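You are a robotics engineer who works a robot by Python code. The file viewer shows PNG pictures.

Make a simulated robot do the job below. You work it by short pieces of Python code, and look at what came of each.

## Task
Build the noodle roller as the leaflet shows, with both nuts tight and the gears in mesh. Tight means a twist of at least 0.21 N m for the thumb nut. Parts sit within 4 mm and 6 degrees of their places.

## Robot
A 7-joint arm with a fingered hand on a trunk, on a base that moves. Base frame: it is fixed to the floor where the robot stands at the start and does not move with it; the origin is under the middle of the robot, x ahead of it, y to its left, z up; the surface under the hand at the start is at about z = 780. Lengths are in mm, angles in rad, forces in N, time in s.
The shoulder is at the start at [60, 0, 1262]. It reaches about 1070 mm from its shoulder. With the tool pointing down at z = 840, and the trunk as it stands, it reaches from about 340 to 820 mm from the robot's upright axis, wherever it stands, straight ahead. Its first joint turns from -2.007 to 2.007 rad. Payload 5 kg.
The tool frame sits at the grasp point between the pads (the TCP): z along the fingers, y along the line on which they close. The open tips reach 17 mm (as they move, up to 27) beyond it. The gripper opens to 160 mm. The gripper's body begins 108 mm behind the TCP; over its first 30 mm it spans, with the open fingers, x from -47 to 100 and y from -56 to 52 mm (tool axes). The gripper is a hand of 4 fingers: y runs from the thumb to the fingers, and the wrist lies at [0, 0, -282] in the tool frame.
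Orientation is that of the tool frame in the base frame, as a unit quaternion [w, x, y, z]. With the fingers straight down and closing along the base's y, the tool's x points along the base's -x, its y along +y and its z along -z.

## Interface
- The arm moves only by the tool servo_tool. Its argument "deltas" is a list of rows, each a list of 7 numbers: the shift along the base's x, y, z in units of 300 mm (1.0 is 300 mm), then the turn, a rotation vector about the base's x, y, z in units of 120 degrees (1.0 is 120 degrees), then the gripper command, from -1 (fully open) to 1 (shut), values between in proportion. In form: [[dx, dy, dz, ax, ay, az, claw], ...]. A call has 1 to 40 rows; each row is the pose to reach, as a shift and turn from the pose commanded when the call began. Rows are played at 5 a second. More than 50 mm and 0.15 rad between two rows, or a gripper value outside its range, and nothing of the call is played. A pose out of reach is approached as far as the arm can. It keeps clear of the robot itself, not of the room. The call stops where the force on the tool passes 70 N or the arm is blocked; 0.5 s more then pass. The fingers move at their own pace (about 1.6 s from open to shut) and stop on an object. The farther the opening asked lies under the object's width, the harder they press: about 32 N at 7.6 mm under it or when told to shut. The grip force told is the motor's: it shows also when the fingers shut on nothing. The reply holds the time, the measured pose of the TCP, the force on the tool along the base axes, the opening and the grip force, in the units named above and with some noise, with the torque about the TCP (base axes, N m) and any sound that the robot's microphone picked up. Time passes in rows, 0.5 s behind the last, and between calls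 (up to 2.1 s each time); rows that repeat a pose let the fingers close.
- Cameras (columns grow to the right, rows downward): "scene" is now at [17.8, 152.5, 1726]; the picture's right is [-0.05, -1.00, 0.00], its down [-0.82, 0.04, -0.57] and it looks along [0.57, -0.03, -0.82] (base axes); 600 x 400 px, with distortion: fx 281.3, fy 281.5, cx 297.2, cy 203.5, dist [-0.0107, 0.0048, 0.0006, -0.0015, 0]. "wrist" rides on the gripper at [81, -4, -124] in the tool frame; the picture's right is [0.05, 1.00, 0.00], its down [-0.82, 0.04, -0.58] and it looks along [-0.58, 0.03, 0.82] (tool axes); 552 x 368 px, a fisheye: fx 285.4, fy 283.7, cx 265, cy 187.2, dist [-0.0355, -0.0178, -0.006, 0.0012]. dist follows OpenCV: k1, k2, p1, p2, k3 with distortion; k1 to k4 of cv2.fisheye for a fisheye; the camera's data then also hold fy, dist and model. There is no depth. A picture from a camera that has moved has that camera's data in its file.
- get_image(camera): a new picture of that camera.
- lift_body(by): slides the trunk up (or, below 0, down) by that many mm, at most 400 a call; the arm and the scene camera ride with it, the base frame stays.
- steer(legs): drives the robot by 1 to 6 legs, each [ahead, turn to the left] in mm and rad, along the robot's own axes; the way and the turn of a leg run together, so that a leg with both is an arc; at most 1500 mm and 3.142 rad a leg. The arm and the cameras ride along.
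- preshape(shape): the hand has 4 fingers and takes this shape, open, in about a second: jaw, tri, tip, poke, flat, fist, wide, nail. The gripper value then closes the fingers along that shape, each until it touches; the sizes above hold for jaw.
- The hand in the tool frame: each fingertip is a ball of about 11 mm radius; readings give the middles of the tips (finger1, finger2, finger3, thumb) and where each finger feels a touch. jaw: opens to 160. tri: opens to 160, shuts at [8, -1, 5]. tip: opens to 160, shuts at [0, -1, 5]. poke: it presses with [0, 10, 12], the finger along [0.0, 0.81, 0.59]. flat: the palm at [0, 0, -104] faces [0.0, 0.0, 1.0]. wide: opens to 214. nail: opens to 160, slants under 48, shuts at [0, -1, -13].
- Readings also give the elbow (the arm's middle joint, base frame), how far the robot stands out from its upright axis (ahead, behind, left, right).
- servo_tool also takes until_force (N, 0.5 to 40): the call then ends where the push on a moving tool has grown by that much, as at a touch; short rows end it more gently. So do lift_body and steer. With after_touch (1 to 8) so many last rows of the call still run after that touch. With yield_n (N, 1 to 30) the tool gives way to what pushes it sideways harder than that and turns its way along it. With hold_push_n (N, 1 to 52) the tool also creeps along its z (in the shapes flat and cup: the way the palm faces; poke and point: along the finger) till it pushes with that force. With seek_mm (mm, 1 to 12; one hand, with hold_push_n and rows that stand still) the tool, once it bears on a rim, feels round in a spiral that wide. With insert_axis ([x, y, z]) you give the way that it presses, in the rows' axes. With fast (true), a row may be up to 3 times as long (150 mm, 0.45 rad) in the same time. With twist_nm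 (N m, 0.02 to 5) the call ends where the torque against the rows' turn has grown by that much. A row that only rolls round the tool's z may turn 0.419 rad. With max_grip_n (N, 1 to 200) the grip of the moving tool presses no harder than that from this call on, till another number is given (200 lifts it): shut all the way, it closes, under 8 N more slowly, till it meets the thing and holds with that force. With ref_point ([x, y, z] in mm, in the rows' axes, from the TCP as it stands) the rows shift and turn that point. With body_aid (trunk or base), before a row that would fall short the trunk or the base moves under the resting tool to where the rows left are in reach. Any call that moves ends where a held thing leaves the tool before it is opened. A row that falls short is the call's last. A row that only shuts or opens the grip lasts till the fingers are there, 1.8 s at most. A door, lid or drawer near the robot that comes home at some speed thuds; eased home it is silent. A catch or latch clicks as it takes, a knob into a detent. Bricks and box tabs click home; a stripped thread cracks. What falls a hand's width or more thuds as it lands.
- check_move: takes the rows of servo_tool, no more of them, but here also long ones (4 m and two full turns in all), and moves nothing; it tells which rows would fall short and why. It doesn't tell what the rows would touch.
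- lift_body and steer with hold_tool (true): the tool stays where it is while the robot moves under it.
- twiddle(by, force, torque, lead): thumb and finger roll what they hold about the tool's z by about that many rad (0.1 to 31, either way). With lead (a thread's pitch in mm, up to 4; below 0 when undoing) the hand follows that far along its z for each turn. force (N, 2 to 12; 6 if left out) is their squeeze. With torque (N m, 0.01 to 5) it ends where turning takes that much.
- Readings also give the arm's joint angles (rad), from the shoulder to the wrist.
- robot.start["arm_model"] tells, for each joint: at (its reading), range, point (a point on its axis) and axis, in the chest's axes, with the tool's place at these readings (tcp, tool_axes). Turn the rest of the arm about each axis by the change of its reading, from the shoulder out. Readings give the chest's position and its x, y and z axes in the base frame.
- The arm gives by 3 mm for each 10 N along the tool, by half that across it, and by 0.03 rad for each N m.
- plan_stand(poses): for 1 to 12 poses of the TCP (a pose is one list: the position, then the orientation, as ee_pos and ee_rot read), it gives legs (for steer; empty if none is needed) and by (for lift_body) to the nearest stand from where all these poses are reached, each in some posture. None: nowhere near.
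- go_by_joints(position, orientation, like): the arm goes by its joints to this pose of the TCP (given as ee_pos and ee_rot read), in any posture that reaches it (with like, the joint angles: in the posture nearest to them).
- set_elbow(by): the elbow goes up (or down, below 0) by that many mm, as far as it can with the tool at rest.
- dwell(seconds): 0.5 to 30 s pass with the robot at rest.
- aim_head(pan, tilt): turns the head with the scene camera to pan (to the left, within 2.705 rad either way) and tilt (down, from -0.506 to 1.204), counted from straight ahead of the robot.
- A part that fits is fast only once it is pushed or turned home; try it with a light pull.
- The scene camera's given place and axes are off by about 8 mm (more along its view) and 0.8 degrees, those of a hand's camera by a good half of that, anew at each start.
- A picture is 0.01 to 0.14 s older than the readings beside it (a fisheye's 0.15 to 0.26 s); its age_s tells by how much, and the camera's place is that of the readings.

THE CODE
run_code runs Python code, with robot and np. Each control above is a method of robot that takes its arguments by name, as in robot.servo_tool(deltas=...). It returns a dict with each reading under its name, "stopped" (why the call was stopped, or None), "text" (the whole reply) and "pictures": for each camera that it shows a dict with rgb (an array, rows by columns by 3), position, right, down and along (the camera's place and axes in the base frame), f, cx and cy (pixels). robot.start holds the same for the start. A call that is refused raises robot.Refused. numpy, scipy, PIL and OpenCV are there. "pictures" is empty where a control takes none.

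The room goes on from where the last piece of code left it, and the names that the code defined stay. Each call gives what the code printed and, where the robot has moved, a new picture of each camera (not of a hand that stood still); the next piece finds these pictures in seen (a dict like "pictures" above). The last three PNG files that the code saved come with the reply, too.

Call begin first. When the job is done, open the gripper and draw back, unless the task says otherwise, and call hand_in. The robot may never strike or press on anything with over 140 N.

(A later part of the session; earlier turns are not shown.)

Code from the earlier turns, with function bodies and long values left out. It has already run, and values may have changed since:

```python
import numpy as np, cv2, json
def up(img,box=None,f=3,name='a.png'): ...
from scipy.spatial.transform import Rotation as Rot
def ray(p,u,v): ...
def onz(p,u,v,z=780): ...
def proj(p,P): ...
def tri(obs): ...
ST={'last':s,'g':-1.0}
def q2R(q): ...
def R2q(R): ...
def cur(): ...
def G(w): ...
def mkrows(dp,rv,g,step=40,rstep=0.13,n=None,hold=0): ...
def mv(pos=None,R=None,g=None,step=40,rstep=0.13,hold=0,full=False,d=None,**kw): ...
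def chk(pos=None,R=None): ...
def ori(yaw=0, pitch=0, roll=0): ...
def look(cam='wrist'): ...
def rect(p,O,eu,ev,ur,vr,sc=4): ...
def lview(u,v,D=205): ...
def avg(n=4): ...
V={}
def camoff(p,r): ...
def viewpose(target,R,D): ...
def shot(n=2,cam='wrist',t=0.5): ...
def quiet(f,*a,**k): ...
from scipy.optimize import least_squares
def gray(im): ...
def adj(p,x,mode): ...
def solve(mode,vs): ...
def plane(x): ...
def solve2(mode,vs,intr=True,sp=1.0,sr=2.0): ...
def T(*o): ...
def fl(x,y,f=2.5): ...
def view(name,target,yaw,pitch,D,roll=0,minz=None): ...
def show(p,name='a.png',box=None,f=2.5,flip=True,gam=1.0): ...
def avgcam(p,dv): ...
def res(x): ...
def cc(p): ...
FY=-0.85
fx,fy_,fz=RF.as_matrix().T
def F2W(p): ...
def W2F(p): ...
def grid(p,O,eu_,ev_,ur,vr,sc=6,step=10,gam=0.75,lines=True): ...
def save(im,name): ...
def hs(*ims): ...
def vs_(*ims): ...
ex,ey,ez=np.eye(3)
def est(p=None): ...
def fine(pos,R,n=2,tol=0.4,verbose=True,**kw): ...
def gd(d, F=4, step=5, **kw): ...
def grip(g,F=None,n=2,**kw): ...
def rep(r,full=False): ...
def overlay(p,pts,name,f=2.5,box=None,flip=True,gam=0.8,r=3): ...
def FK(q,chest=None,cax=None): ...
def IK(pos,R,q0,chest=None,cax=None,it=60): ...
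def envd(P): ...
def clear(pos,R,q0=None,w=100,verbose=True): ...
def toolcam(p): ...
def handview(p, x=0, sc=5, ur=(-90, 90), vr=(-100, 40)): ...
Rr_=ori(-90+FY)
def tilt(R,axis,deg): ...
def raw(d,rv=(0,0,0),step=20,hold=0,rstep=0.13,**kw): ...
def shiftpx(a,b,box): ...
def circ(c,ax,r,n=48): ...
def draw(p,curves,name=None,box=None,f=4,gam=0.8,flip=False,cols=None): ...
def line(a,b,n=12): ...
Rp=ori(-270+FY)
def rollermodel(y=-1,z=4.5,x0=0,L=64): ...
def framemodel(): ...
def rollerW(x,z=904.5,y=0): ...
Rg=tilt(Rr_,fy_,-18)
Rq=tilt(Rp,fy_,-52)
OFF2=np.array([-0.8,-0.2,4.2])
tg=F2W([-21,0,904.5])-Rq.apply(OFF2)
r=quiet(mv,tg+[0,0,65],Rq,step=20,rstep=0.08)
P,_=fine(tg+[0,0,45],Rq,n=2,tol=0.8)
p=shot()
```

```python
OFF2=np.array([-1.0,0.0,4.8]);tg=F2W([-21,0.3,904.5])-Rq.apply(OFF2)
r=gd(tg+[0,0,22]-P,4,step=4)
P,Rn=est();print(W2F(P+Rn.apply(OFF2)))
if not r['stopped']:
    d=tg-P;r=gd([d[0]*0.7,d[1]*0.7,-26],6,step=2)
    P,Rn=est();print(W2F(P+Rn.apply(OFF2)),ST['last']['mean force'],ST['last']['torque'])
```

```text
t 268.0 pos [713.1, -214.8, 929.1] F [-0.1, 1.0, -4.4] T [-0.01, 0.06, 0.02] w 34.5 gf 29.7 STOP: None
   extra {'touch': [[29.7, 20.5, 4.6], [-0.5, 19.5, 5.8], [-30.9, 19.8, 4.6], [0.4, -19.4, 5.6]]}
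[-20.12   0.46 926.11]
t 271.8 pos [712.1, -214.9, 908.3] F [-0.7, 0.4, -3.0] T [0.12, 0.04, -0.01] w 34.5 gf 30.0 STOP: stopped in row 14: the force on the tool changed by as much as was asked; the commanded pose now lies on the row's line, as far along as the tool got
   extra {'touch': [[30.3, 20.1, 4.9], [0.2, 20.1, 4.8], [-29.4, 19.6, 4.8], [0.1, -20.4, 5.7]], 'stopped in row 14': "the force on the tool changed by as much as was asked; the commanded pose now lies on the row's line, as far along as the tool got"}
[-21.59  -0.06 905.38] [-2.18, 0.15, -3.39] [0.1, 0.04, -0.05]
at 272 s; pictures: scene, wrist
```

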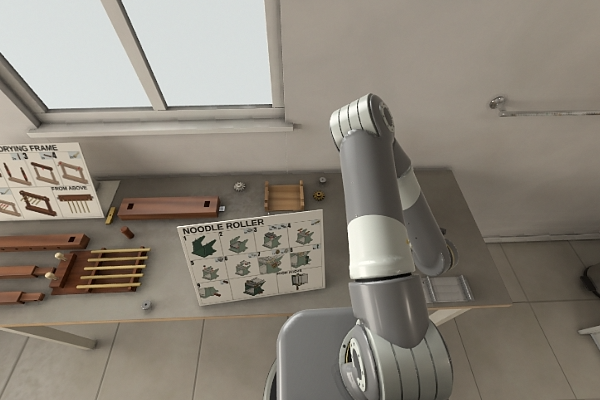

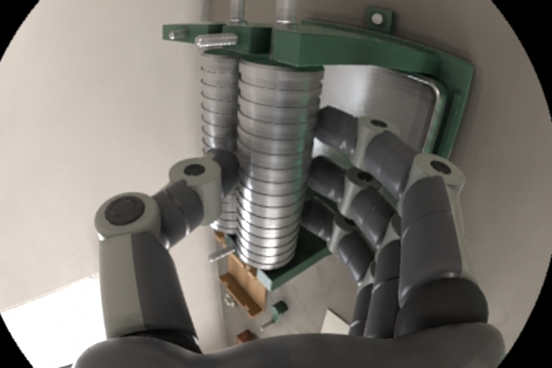

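```python
grip(G(54),n=3)
r=gd(-Rq.apply([0,0,1])*55,4,step=8)
quiet(mv,d=[-10,0,70])
quiet(mv,F2W([-20,-40,1000]),Rp,g=-1)
view('a2',F2W([0,-30,905]),-270,-15,230)
draw(V['a2'],framemodel()+rollerW(21,y=1.5)+rollerW(-21),'a.png',(130,30,430,300),4);
```

```text
t 273.8 pos [712.8, -214.9, 908.9] F [-0.3, -0.6, 1.1] T [0.04, 0.01, 0.01] w 52.9 gf 0.1 STOP: None
   extra {'mean force': [-1.2, 0.03, -0.61]}
   tips [[29.6, 38.2, 6.8], [-0.6, 37.5, 5.5], [-29.8, 38.1, 7.2], [-0.5, -38.8, 5.0]] {}
t 276.4 pos [669.9, -213.8, 940.4] F [0.3, -0.1, -1.0] T [0.0, 0.0, -0.01] w 52.9 gf 0.1 STOP: None
t 277.3 pos [663.6, -215.1, 987.4] F [0.1, 0.3, 0.7] T [-0.04, 0.04, 0.0] w 52.9 gf 0.1 STOP: None
   extra {'out of reach, approached as far as the arm can': 'row 2 (row 2: joint 4 at its end (1 is at the shoulder); short by 23.0 mm and 0.0 rad)'}

a2 [741.9, -276.6, 982.4] [-0.52, 1.278, -1.326, 1.888, 0.967, 1.169, 1.545]
at 281 s; pictures: scene, wrist, a.png
```

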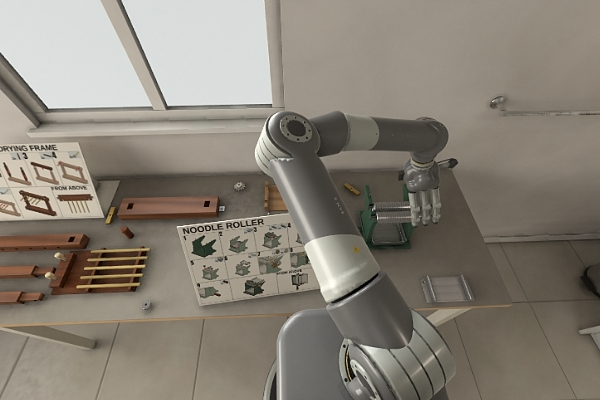

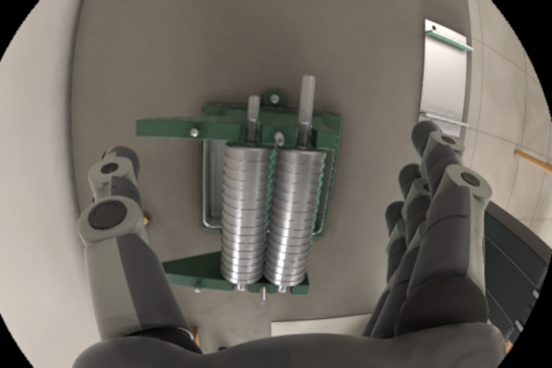

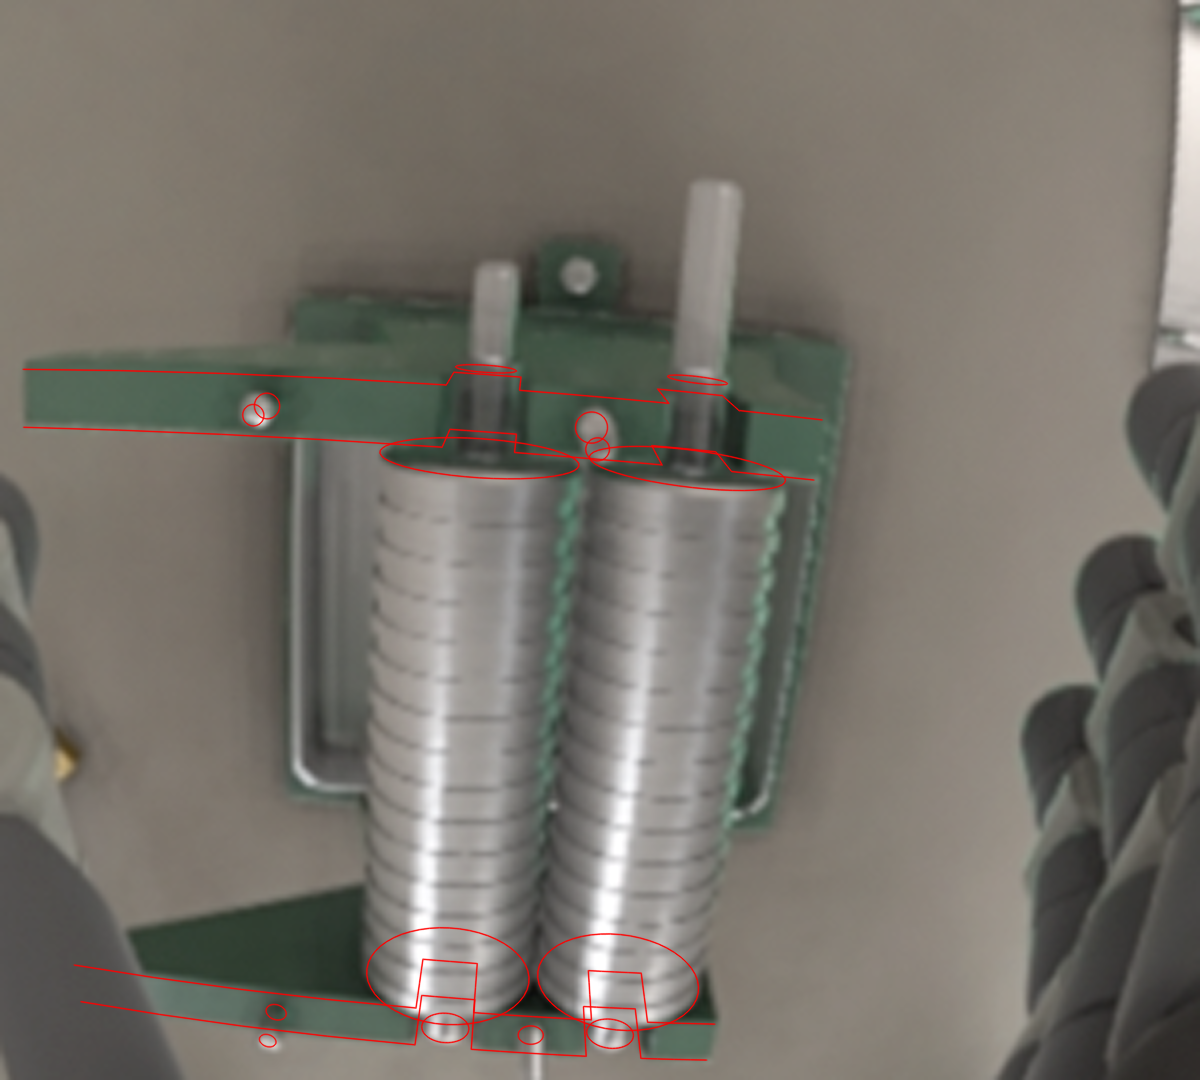

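```python
quiet(mv,[800,-180,1010],ori(-200))
quiet(mv,[880,-120,990],ori(-135,-10))
for nm,tg_,yaw,pitch,D in [('k1',[935,-100,795],-135,-20,200),('k2',[935,-110,790],-45,15,205)]:
    R=ori(yaw,pitch);t=viewpose(tg_,R,D);print(t,W2F(t+R.apply([0,92,6])),W2F(t+R.apply([0,-92,6])),W2F(t+R.apply([82,0,-124])));clear(t,R,w=92)
```

```text
[945.95 -87.78 844.42] [274.4   66.6  838.79] [142.37 194.76 838.79] [231.09 154.06 988.99]
IK err 0.1 [-0.04  1.2  -0.46  1.34  0.92  0.89 -0.46] {'leaf': (188, 'fore0.5'), 'wall': (1, 'f1'), 'sill': (161, 'cam'), 'table': (45, 'f3')}
[902.01 -78.49 824.28] [228.08 202.77 818.49] [ 99.91  70.75 818.49] [ 83.02 215.37 922.84]
IK err 0.2 [-0.25  1.13 -0.41  1.52  0.35  0.44 -1.22] {'leaf': (120, 'fore0.8'), 'wall': (44, 'f3'), 'sill': (160, 'wrist'), 'table': (27, 'f1')}
at 285 s; pictures: scene, wrist
```

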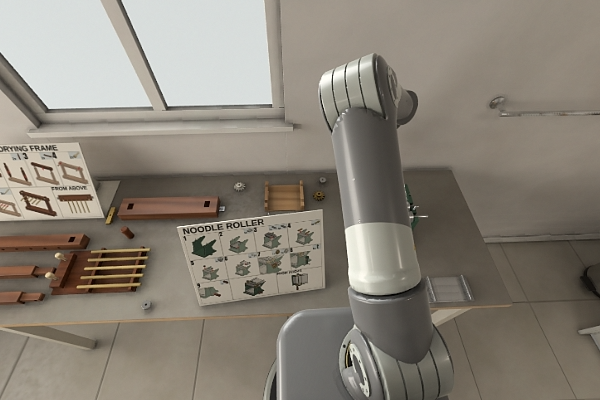

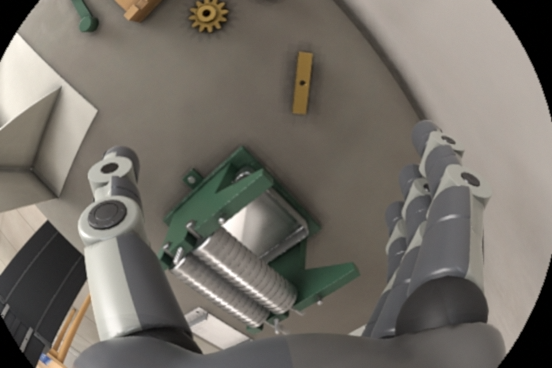

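```python
quiet(mv,[900,-60,990],ori(-135,-10))
rep(robot.preshape(shape='tip'),True)
grip(G(100),n=3)
V['k0']=p=shot();print(p['r']['fingertips']);show(p,'a.png',flip=False)
```

```text
t 287.1 pos [899.5, -58.1, 991.5] F [0.8, -0.8, -0.2] T [0.01, 0.02, 0.01] w 159.9 gf 0.0 STOP: None
clock: 287.1
ee_pos: [899.5, -58.1, 991.5]
ee_rot: [-0.032, 0.92, 0.383, 0.082]
ft_force: [0.8, -0.8, -0.2]
torque: [0.01, 0.02, 0.01]
grip_width: 159.9
gripper_force: 0.0
shape: tip
fingertips: [[29.9, 122.5, -13.2], [-0.3, 90.9, 5.9], [-30.3, 119.5, -11.4], [-0.1, -92.3, 3.7]]
joint angles: [-0.304, 0.911, -0.67, 1.543, 0.6, 1.052, -0.225]
elbow: [577.6, 74.3, 1481.0]
trunk travel left (down, up): [-876.0, 114.0]
robot x, y, heading: [196.3, 1.8, -0.004]
stands out: [828.0, 302.0, 345.0, 345.0]
chest position: [196.0, 0.6, 1267.0]
chest axes: [[1.0, -0.0016, -0.0001], [0.0016, 1.0, 0.0], [0.0001, 0.0, 1.0]]
head pan, tilt: [-0.052, 0.965]
t 289.0 pos [899.5, -58.1, 991.5] F [-0.6, 0.0, -0.2] T [0.0, 0.04, -0.01] w 99.6 gf 0.1 STOP: None
   extra {'mean force': [0.03, -0.02, -0.03]}
   tips [[29.2, 123.7, -14.7], [-0.6, 59.9, 6.1], [-30.5, 123.4, -12.9], [0.1, -63.4, 3.7]] {}
[[29.2, 123.7, -14.7], [-0.6, 59.9, 6.1], [-30.5, 123.4, -12.9], [0.1, -63.4, 3.7]]
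at 290 s; pictures: scene, wrist, a.png
```

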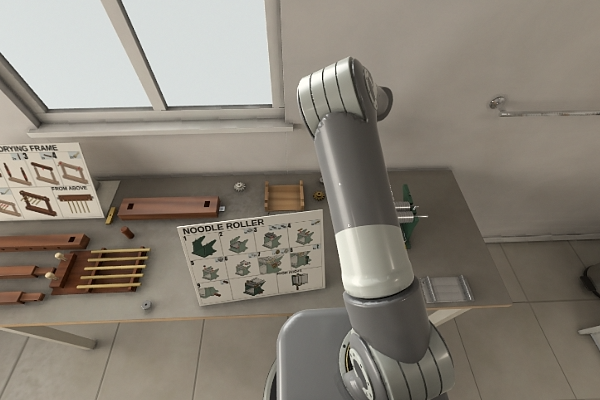

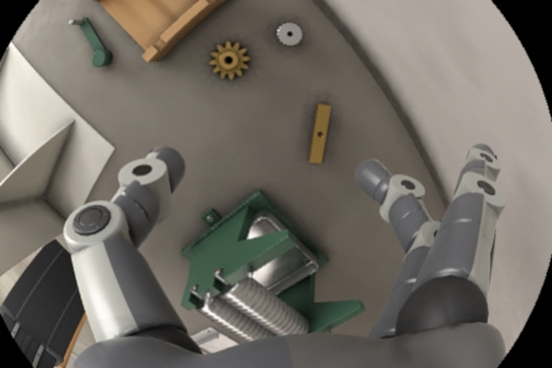

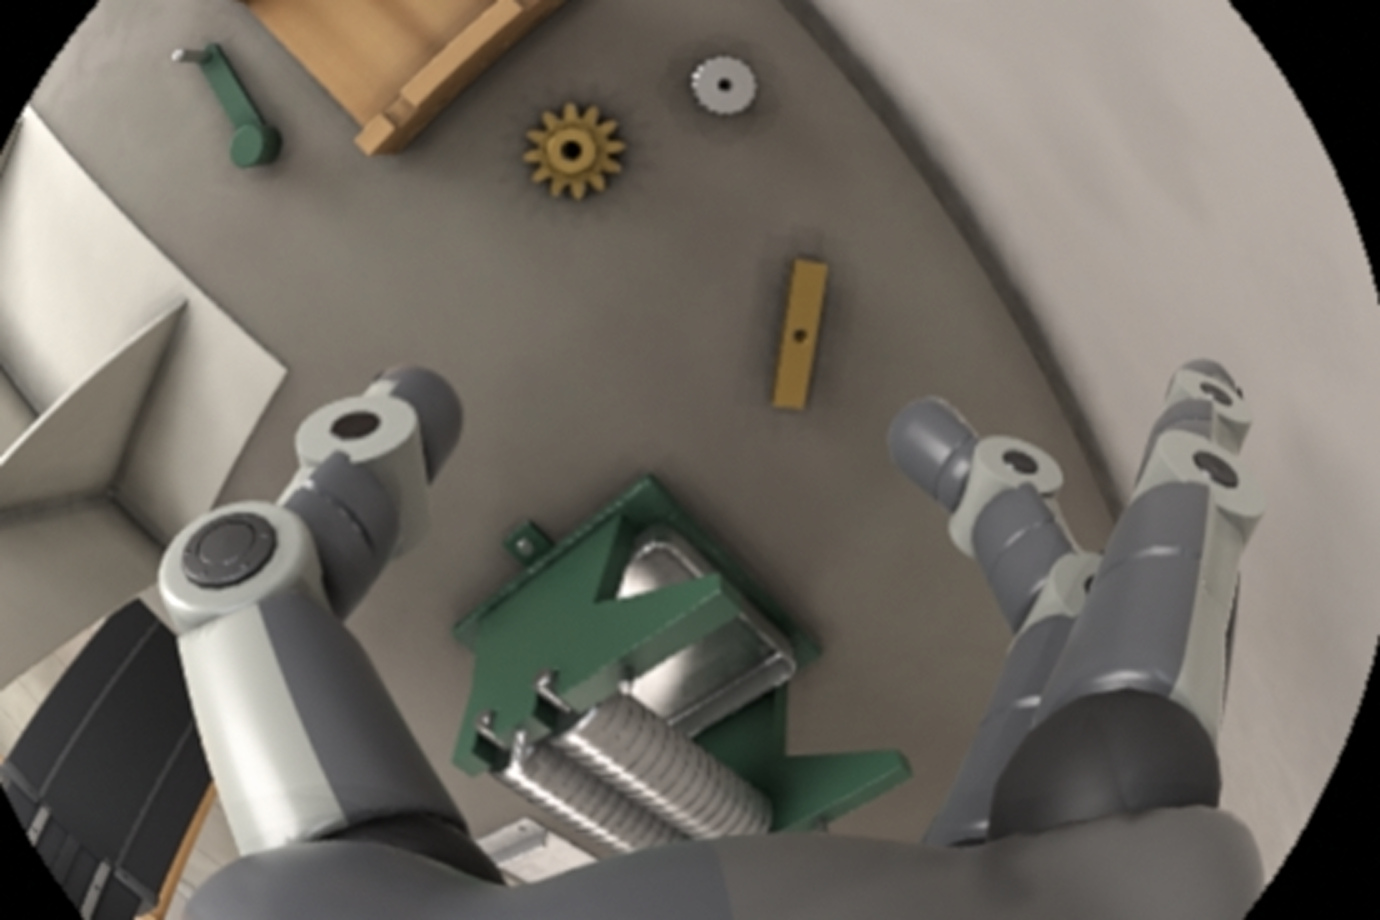

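```python
quiet(mv,[880,-50,990],ori(-100,-5))
quiet(robot.preshape,shape='jaw');ST['g']=-1
grip(G(90),n=3)
quiet(mv,[895,-50,930],ori(-50,5))
view('k2',[931,-120,790],-48,15,215)
quiet(mv,[925,-90,900],ori(-90,0))
view('k1',[931,-120,795],-133,-22,200)
show(V['k2'],'a.png',(170,110,370,260),6);show(V['k1'],'b.png',(170,90,370,280),5)
```

```text
t 294.3 pos [882.9, -52.2, 988.6] F [0.3, -0.3, 0.0] T [0.02, -0.02, 0.04] w 89.2 gf 0.1 STOP: None
   extra {'mean force': [0.01, -0.09, -0.02]}
   tips [[30.8, 54.9, 6.5], [-0.3, 55.8, 6.8], [-29.8, 54.6, 6.0], [0.5, -57.1, 4.9]] {}
k2 [892.0, -81.2, 831.8] [-0.241, 1.105, -0.391, 1.562, 0.293, 0.428, -1.119]
k1 [938.4, -108.5, 847.0] [0.035, 1.176, -0.398, 1.36, 0.911, 0.883, -0.557]
at 302 s; pictures: scene, wrist, a.png, b.png
```

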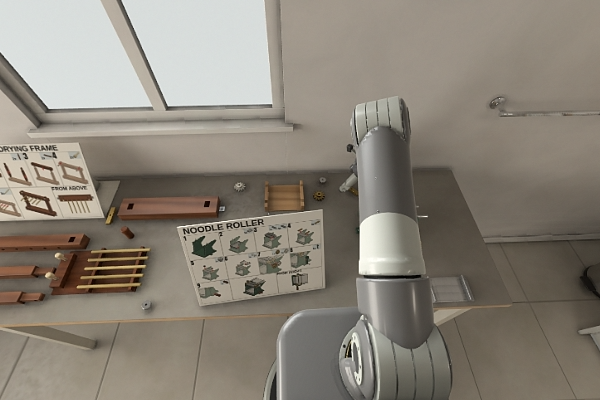

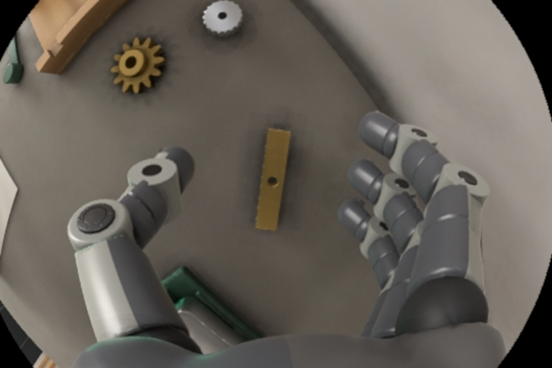

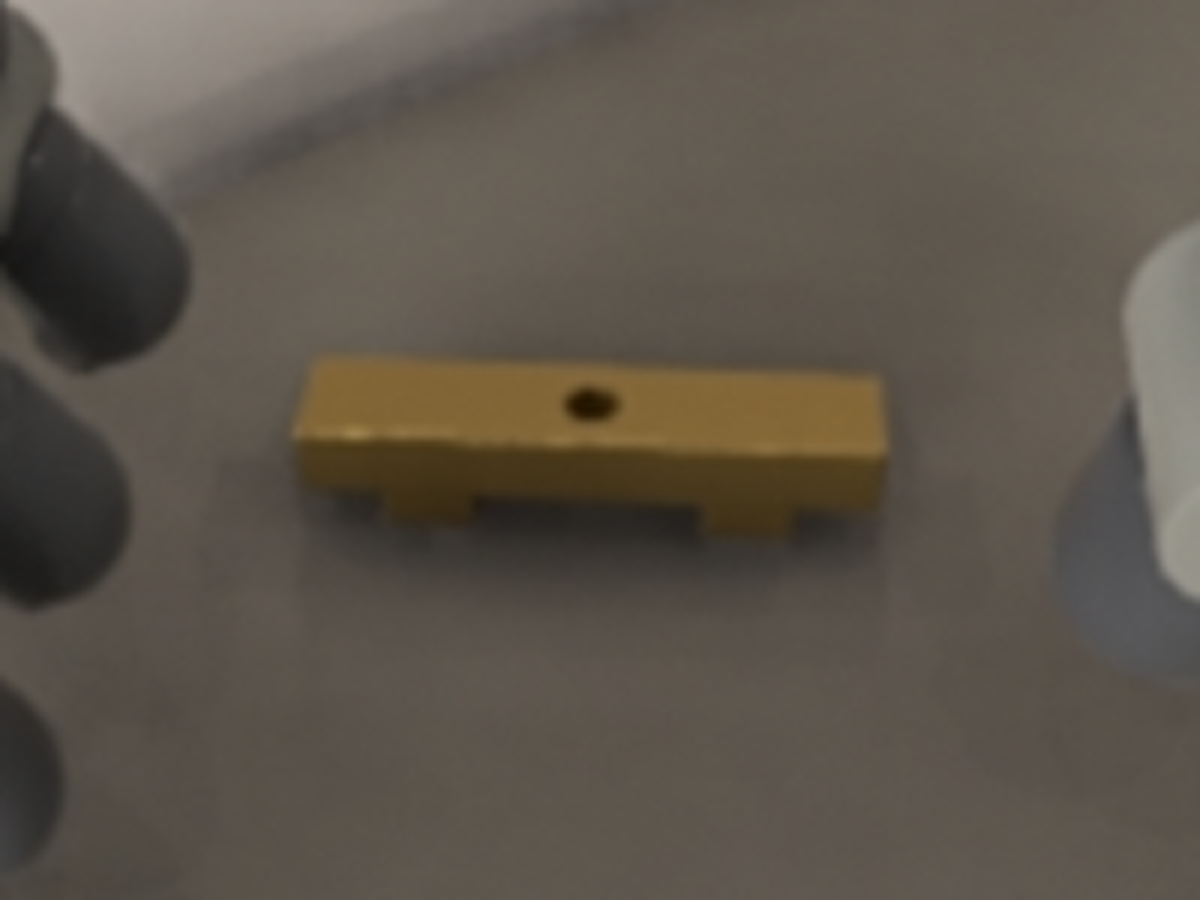

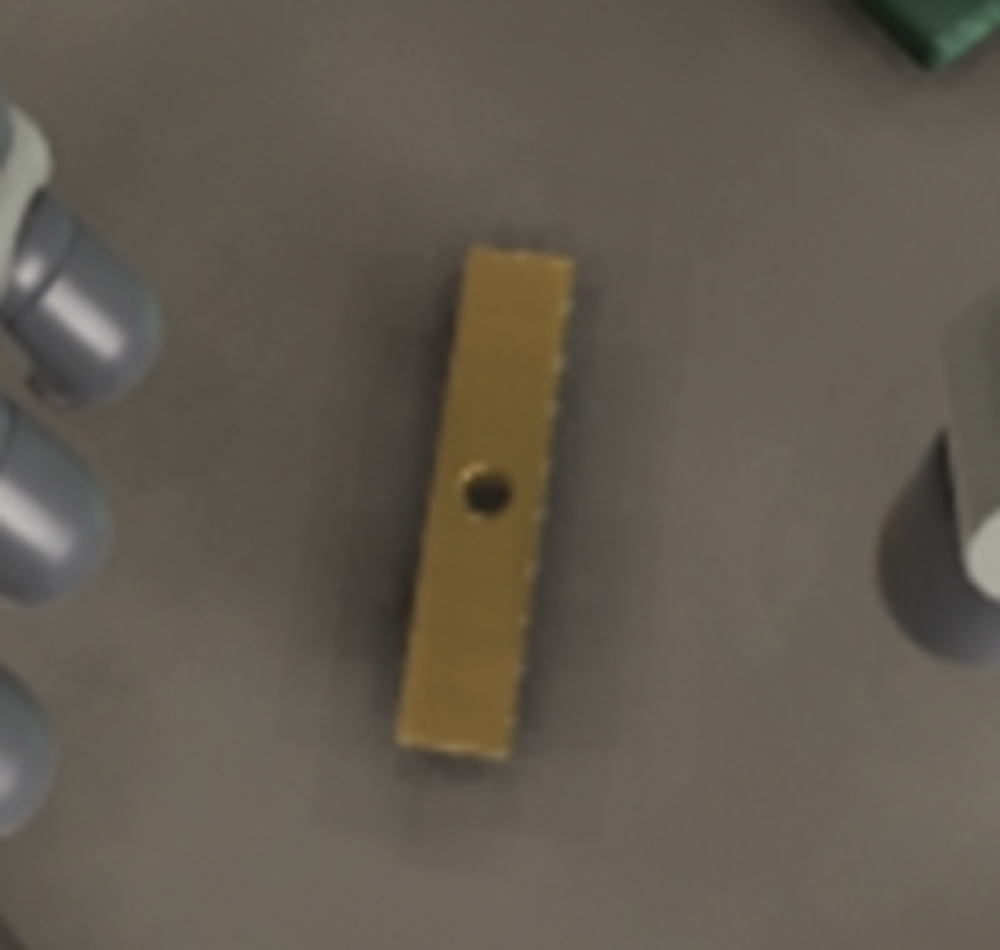

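```python
def fb(x,y,box,f,flip=True):
    if flip: return box[2]-1-((x+.5)/f-.5),box[3]-1-((y+.5)/f-.5)
    return box[0]+(x+.5)/f-.5,box[1]+(y+.5)/f-.5
k1,k2=V['k1'],V['k2'];B1=(170,90,370,280);B2=(170,110,370,260)
prs={'hole':((487,491),(592,404)),'c1':((397,743),(316,356)),'c2':((507,759),(295,436)),'c3':((574,259),(888,455)),'c4':((470,246),(881,377))}
CP={}
for k,(a,b) in prs.items():
    CP[k],e=T((k1,*fb(*a,B1,5)),(k2,*fb(*b,B2,6)));print(k,CP[k],e)
ca=(CP['c1']+CP['c2']-CP['c3']-CP['c4'])/2;print(np.linalg.norm(ca),np.degrees(np.arctan2(ca[1],ca[0])),np.linalg.norm(CP['c1']-CP['c2']),np.linalg.norm(CP['c3']-CP['c4']))
ca[2]=0;ca/=np.linalg.norm(ca);cn=np.cross(ez,ca);C0=CP['hole']*[1,1,0]
save(hs(grid(k2,C0+cn*7.5,ca,ez,(-45,45),(770,815),9,5),grid(k1,C0+[0,0,797.5],ca,cn,(-45,45),(-22,22),9,5)),'a.png')
```

```text
hole [ 931.25 -120.34  797.69] [0.2, 0.2]
c1 [ 964.25 -100.54  797.84] [0.4, 0.4]
c2 [953.73 -89.07 796.8 ] [0.5, 0.5]
c3 [ 898.27 -139.63  797.89] [0.4, 0.4]
c4 [ 908.86 -151.47  797.94] [0.3, 0.3]
75.15301020829963 42.4779421992588 15.601490965265219 15.883092374712676
at 302 s; pictures: a.png
```

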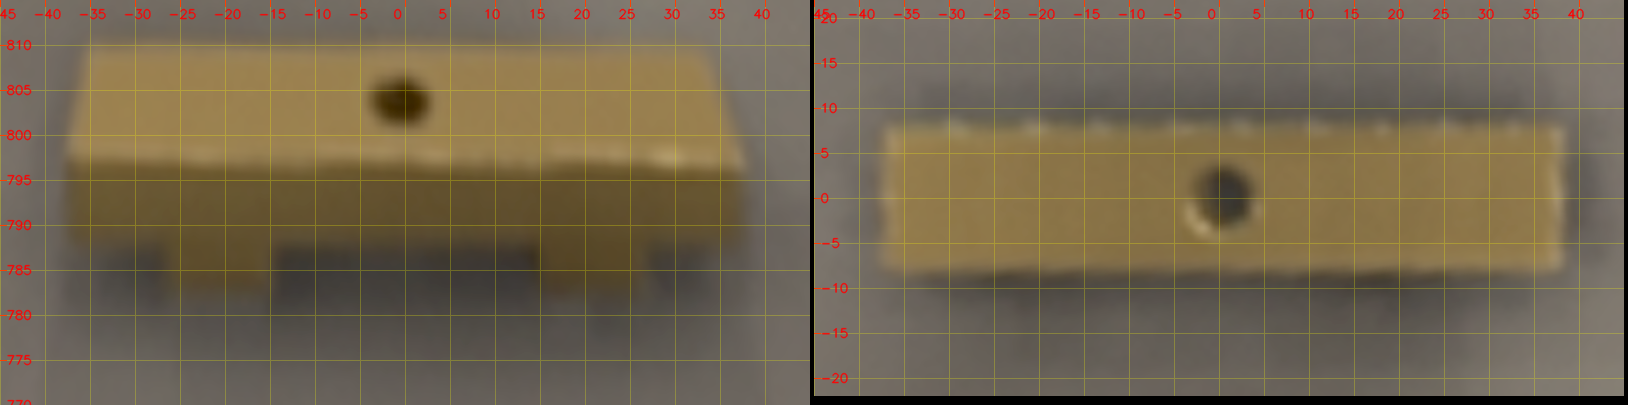

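```python
Rg=ori(-137.5);tg=np.array([931.3,-120.3,798.7])+Rg.apply([0,1,0])
grip(G(34),n=2)
quiet(mv,tg+[0,0,40],Rg);print(clear(tg,Rg,w=30))
P,_=fine(tg+[0,0,22],Rg,n=2,tol=0.6)
r=gd(tg-P,3,step=4)
if not r['stopped']:
    print(est()[0]-tg)
    grip(1,14,n=3)
    r=gd([0,0,30],8,step=6)
    p=shot();print(p['r']['fingertips'],p['r']['mean force'])
```

```text
t 303.6 pos [938.4, -108.5, 847.0] F [-0.7, 0.6, -0.1] T [-0.01, -0.03, 0.03] w 34.9 gf 0.1 STOP: None
   extra {'mean force': [0.05, -0.12, -0.13]}
   tips [[29.8, 27.3, 6.3], [-0.5, 27.2, 6.4], [-30.0, 27.0, 6.4], [-0.2, -28.0, 3.4]] {}
IK err 0.1 [-0.16  1.42 -0.67  1.07  0.59  1.08 -0.05] {'leaf': (144, 'fore0.5'), 'wall': (30, 'cam'), 'sill': (183, 'cam'), 'table': (10, 'th')}
(array([-0.16,  1.42, -0.67,  1.07,  0.59,  1.08, -0.05]), np.float64(0.055814501818655), {'leaf': (144, 'fore0.5'), 'wall': (30, 'cam'), 'sill': (183, 'cam'), 'table': (10, 'th')})
at [ 931.44 -120.11  820.13] err [-0.53  0.93 -0.57] roterr(mrad) [-0.05  1.25 -4.31] F [-0.03, -0.49, -0.42]
t 309.5 pos [931.8, -122.2, 798.8] F [0.1, 0.0, 0.7] T [0.0, 0.01, 0.03] w 34.5 gf 0.0 STOP: stopped in row 6: the force on the tool changed by as much as was asked; the commanded pose now lies on the row's line, as far along as the tool got
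   extra {'touch': [[31.4, 26.0, 19.9], None, None, [0.2, -33.5, 18.9]], 'stopped in row 6': "the force on the tool changed by as much as was asked; the commanded pose now lies on the row's line, as far along as the tool got"}
at 310 s; pictures: scene, wrist
```

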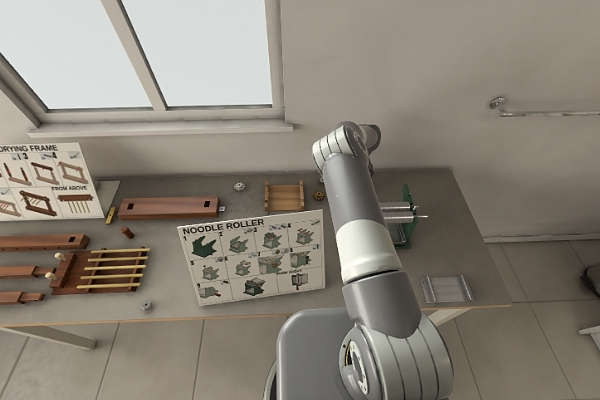

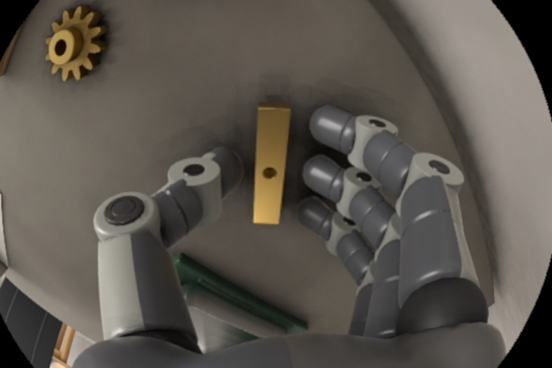

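```python
raw([0,0.5,1.2],hold=1)
grip(1,14,n=3)
r=gd([0,0,30],8,step=6)
p=shot();print(p['r']['fingertips'],p['r']['mean force'])
def box3(c,R,hx,hy,z0,z1):
    P=lambda x,y,z:np.array(c,float)+R.apply([x,y,z])
    top=[P(hx,hy,z1),P(-hx,hy,z1),P(-hx,-hy,z1),P(hx,-hy,z1),P(hx,hy,z1)]
    cs=[np.vstack([line(a,b) for a,b in zip(top[:-1],top[1:])])]
    cs.append(np.vstack([line(P(hx,hy,z1),P(hx,hy,z0)),line(P(hx,hy,z0),P(hx,-hy,z0)),line(P(hx,-hy,z0),P(hx,-hy,z1))]));return cs
def capmodel(x=0,y=-1,z=2.3,rot=(0,0,0)):
    R=Rot.from_rotvec(np.radians(rot));return box3([x,y,z],R,38,8,10,0)+[circ([x,y,z],R.apply(ez),3.5)]
draw(toolcam(p),capmodel(),'a.png',(190,80,360,250),6);
```

```text
t 312.0 pos [933.0, -121.3, 799.4] F [-0.3, -0.1, 0.3] T [-0.04, 0.02, -0.01] w 14.5 gf 13.5 STOP: None
   extra {'mean force': [0.07, -0.03, 0.19], 'touch': [[30.0, 5.1, 6.5], [0.5, 6.2, 4.4], [-29.8, 7.7, 5.0], [0.6, -9.9, 4.2]]}
   tips [[30.0, 14.7, 5.6], [0.5, 15.7, 5.4], [-30.9, 15.0, 5.9], [0.0, -20.4, 2.6]] {'touch': [[30.0, 5.1, 6.5], [0.5, 6.2, 4.4], [-29.8, 7.7, 5.0], [0.6, -9.9, 4.2]]}
t 313.6 pos [933.7, -121.8, 830.7] F [-0.2, 0.6, -1.1] T [0.01, -0.02, 0.02] w 13.7 gf 14.2 STOP: None
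   extra {'touch': [[30.4, 5.9, 6.1], [0.3, 6.2, 6.2], [-30.9, 7.1, 5.6], [-0.1, -10.1, 4.1]]}
[[30.0, 14.7, 5.6], [0.5, 15.7, 5.4], [-30.9, 15.0, 5.9], [0.0, -20.4, 2.6]] [-0.03, 0.16, -0.87]
at 314 s; pictures: scene, wrist, a.png
```

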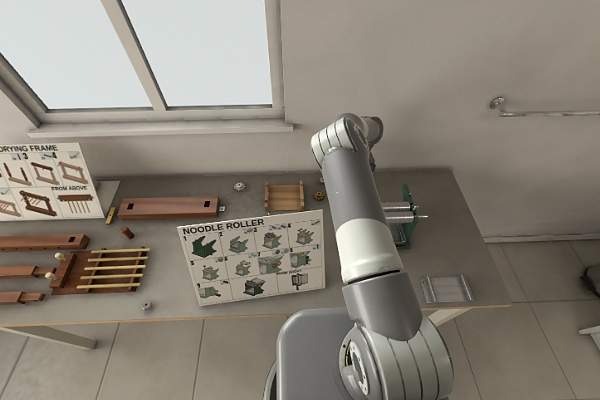

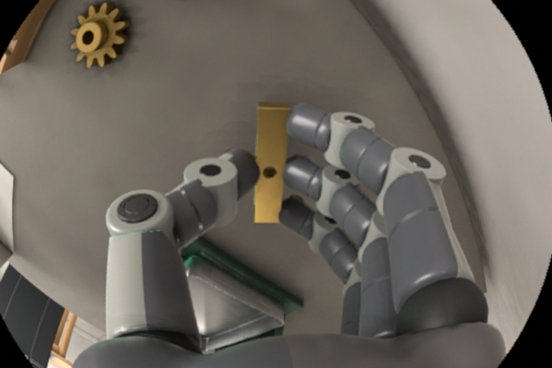

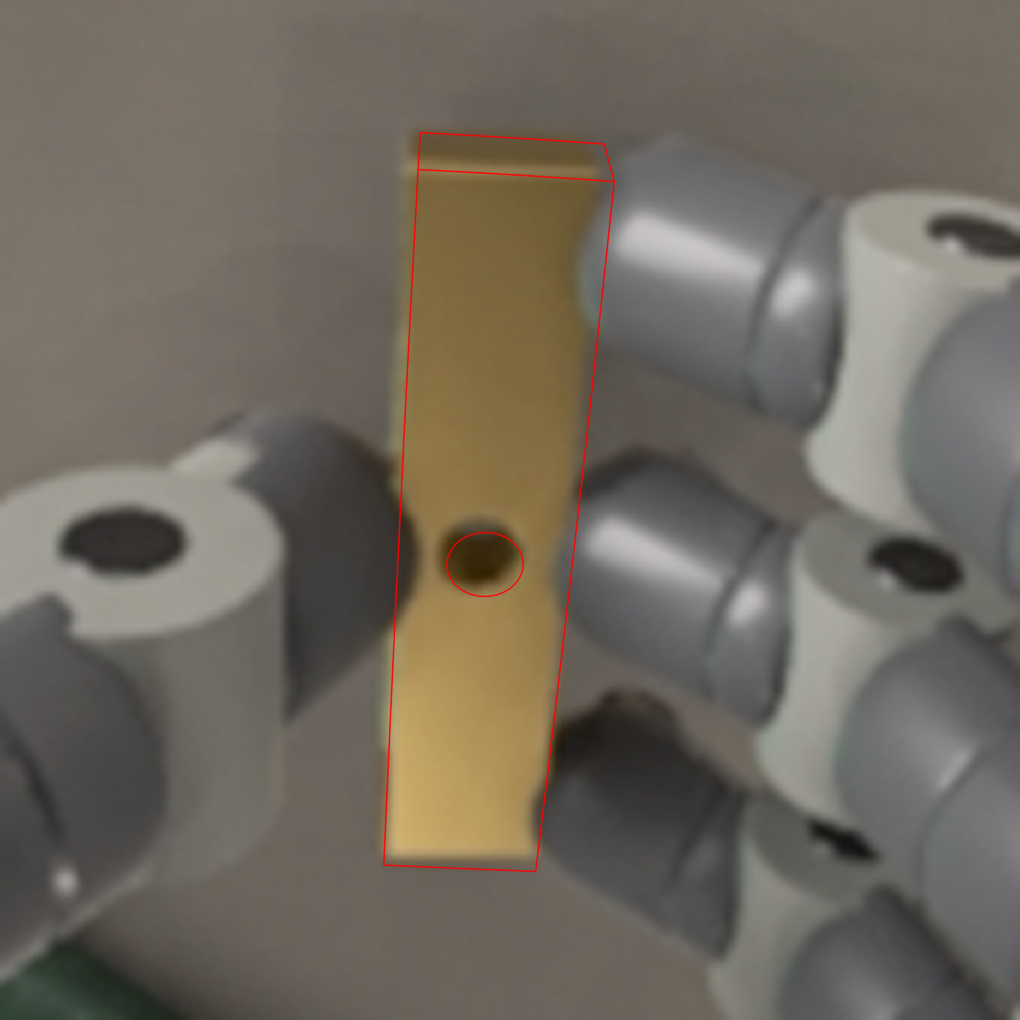

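```python
def fitpose(p,model,uv,x0,sig):
    q=toolcam(p);model=np.array(model,float);uv=np.array(uv,float);x0=np.array(x0,float)
    f=lambda x:np.r_[((proj(q,Rot.from_rotvec(np.radians(x[3:])).apply(model)+x[:3])-uv)/0.5).ravel(),(x-x0)/np.array(sig)]
    r=least_squares(f,x0);print('fit',r.x,'res px',(f(r.x)[:2*len(uv)]*0.5).round(1));return r.x
B=(190,80,360,250)
xc1=fitpose(p,[[38,-8,0],[38,8,0],[-38,-8,0],[-38,8,0],[0,0,0]],[fb(*a,B,6,False) for a in[(403,163),(604,175),(385,857),(537,861),(479,553)]],[0,-1,2.3,0,0,0],[3,3,.7,2,1,3])
quiet(mv,[920,-125,990],Rg,step=25)
Rp=ori(-180+FY)*Rot.from_rotvec([0,0,-np.radians(xc1[5])])
STR=F2W([0,-72.5,0]);STL=F2W([0,72.5,0])
def capat(stud,ztop,R,xc): return stud+[0,0,ztop]-R.apply(xc[:3])
quiet(mv,capat(STR,995,Rp,xc1),Rp,step=25)
P,_=fine(capat(STR,962,Rp,xc1),Rp,tol=0.6)
p=shot();print(W2F(est(p)[0]));draw(p,framemodel(),'a.png',(170,20,380,270),5);
```

```text
fit [ 0.67 -1.48  2.54 -0.26  0.69 -0.87] res px [ 0.3  0.  -0.3 -0.4 -0.1 -0.1 -0.1  0.1  0.1  0.6]
at [ 734.95 -285.92  964.62] err [-0.36  1.93  0.08] roterr(mrad) [ 8.91  2.77 -7.2 ] F [-0.21, 0.03, -1.35]
[ -1.08 -72.14 964.62]
at 322 s; pictures: scene, wrist, a.png
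```

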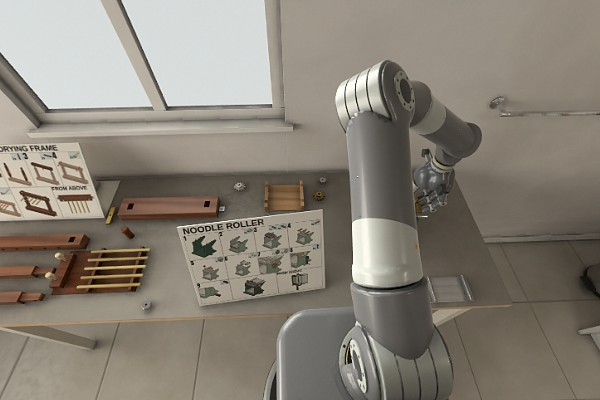

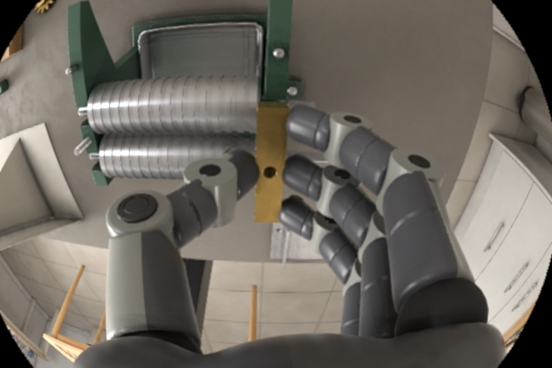

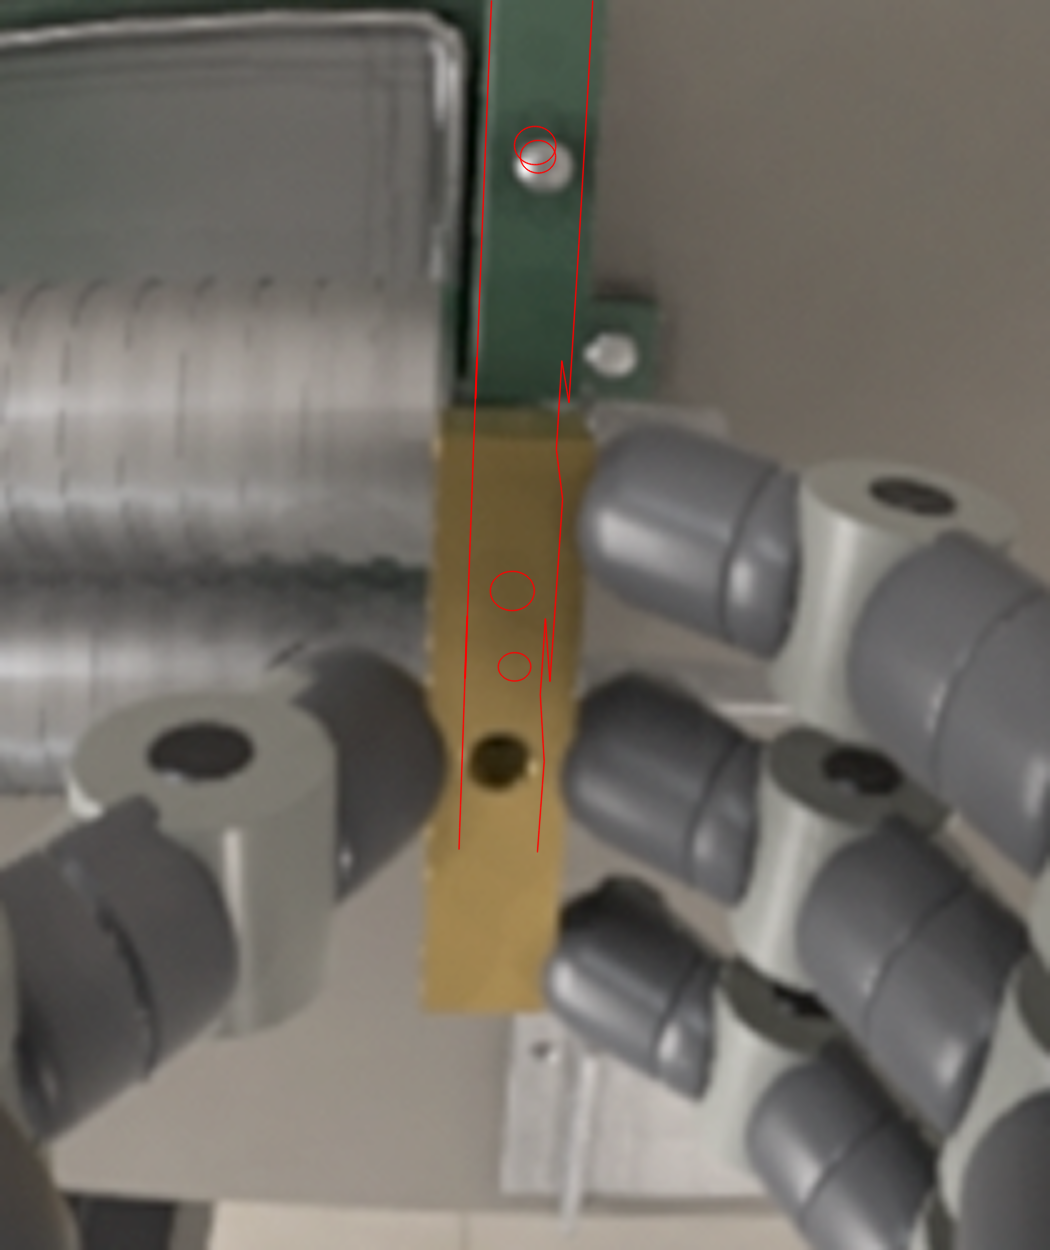

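```python
raw([-0.3,-2.3,-8],hold=1)
P,Rn=est();print('hole',W2F(P+Rn.apply(xc1[:3])))
r=gd([0,0,-24],3,step=2)
P,Rn=est();print('hole',W2F(P+Rn.apply(xc1[:3])),ST['last']['mean force'])
```

```text
hole [  0.68 -73.73 952.96]
t 324.5 pos [738.1, -289.3, 952.8] F [0.1, -0.9, -1.9] T [0.0, 0.01, 0.0] w 13.1 gf 14.4 STOP: stopped in row 4: the force on the tool changed by as much as was asked; the commanded pose now lies on the row's line, as far along as the tool got
   extra {'touch': [[29.9, 4.5, 5.9], [0.1, 5.5, 6.3], [-29.8, 5.9, 5.9], [-0.8, -11.3, 3.6]], 'stopped in row 4': "the force on the tool changed by as much as was asked; the commanded pose now lies on the row's line, as far along as the tool got"}
hole [  1.82 -73.59 949.34] [-0.49, 0.08, 0.29]
at 325 s; pictures: scene, wrist
```

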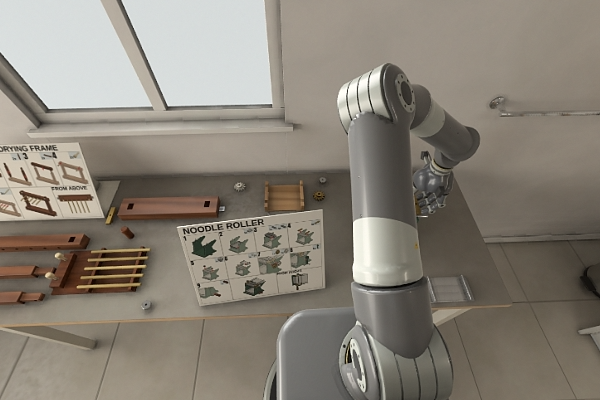

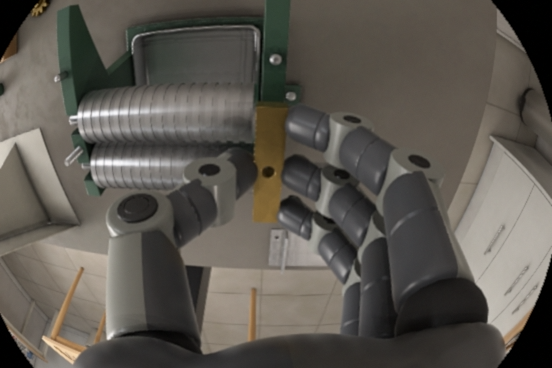

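```python
p=shot();draw(p,framemodel(),'a.png',(230,20,330,130),8)
raw([-1.8,0.7,1.0],hold=1)
P,Rn=est();print('hole',W2F(P+Rn.apply(xc1[:3])),ST['last']['mean force'])
r=gd([0,0,-18],3,step=1.5)
P,Rn=est();print('hole',W2F(P+Rn.apply(xc1[:3])),ST['last']['mean force'])
```

```text
hole [  0.22 -72.12 951.35] [-0.18, -0.22, -0.74]
t 327.6 pos [735.8, -288.0, 952.1] F [0.2, 0.0, 1.6] T [-0.01, -0.01, 0.01] w 12.7 gf 13.7 STOP: stopped in row 3: the force on the tool changed by as much as was asked; the commanded pose now lies on the row's line, as far along as the tool got
   extra {'touch': [[29.5, 4.5, 5.7], [0.2, 4.8, 5.7], [-30.2, 6.4, 6.5], [0.2, -10.6, 4.5]], 'stopped in row 3': "the force on the tool changed by as much as was asked; the commanded pose now lies on the row's line, as far along as the tool got"}
hole [ -0.32 -72.29 950.24] [0.37, 0.15, 1.07]
at 328 s; pictures: scene, wrist, a.png
```

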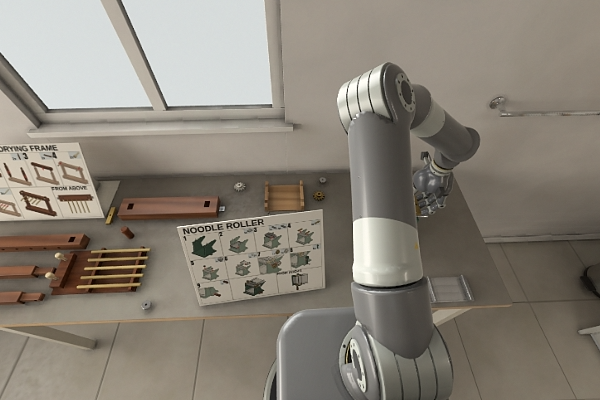

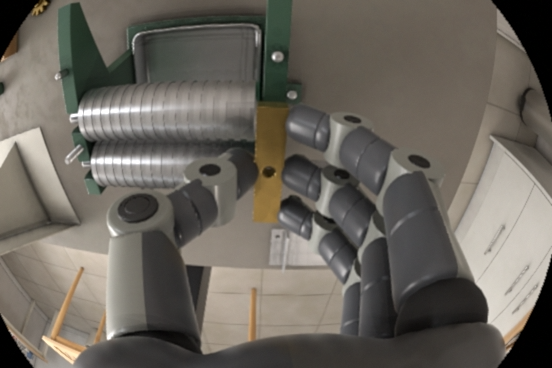

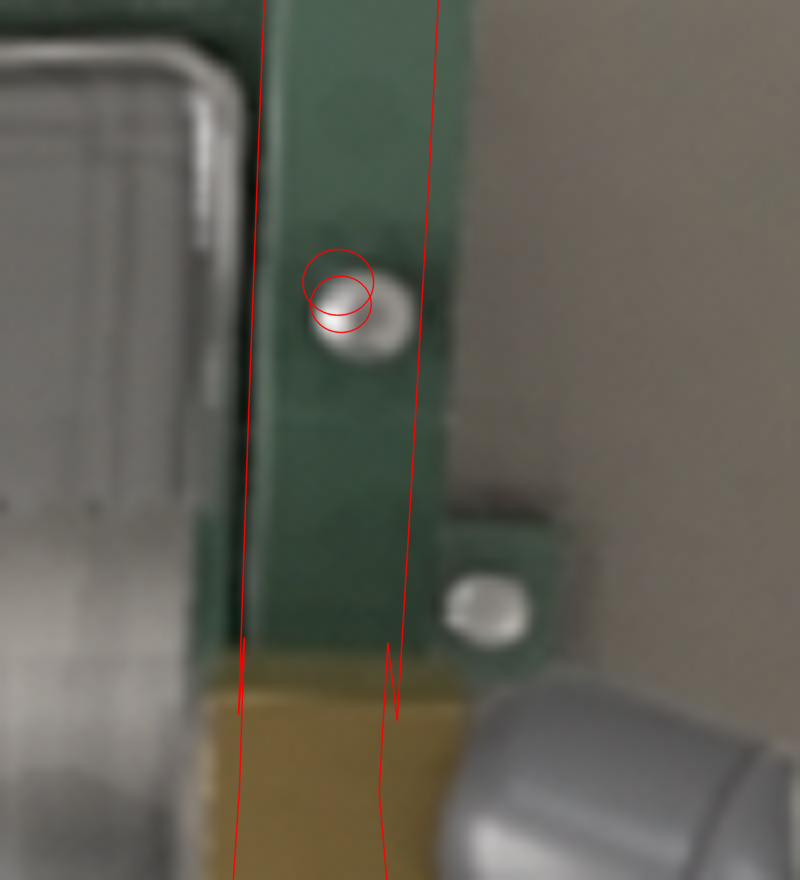

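```python
raw([-0.5,-1.8,0.5],hold=1,max_grip_n=20)
P,Rn=est();print('hole',W2F(P+Rn.apply(xc1[:3])),ST['last']['mean force'])
r=gd([0,0,-16],3,step=1.5)
P,Rn=est();print('hole',W2F(P+Rn.apply(xc1[:3])),ST['last']['mean force'])
if P[2]>948:
    r=rep(robot.servo_tool(deltas=[[0,0,0,0,0,0,1]]*10,hold_push_n=4,seek_mm=3),True)
    P,Rn=est();print('hole',W2F(P+Rn.apply(xc1[:3])),ST['last']['mean force'])
```

```text
hole [ -1.35 -74.08 950.52] [0.11, -0.36, -1.14]
t 331.3 pos [735.9, -291.0, 946.6] F [-3.4, 0.1, -1.1] T [-0.02, 0.05, -0.01] w 11.7 gf 19.8 STOP: stopped in row 7: the force on the tool changed by as much as was asked; the commanded pose now lies on the row's line, as far along as the tool got
   extra {'touch': [[30.2, 5.1, 6.2], [0.0, 6.6, 5.8], [-29.3, 5.9, 5.8], [0.7, -10.6, 4.3]], 'stopped in row 7': "the force on the tool changed by as much as was asked; the commanded pose now lies on the row's line, as far along as the tool got"}
hole [  0.21 -74.79 943.57] [-3.15, -0.18, -2.16]
at 332 s; pictures: scene, wrist
```

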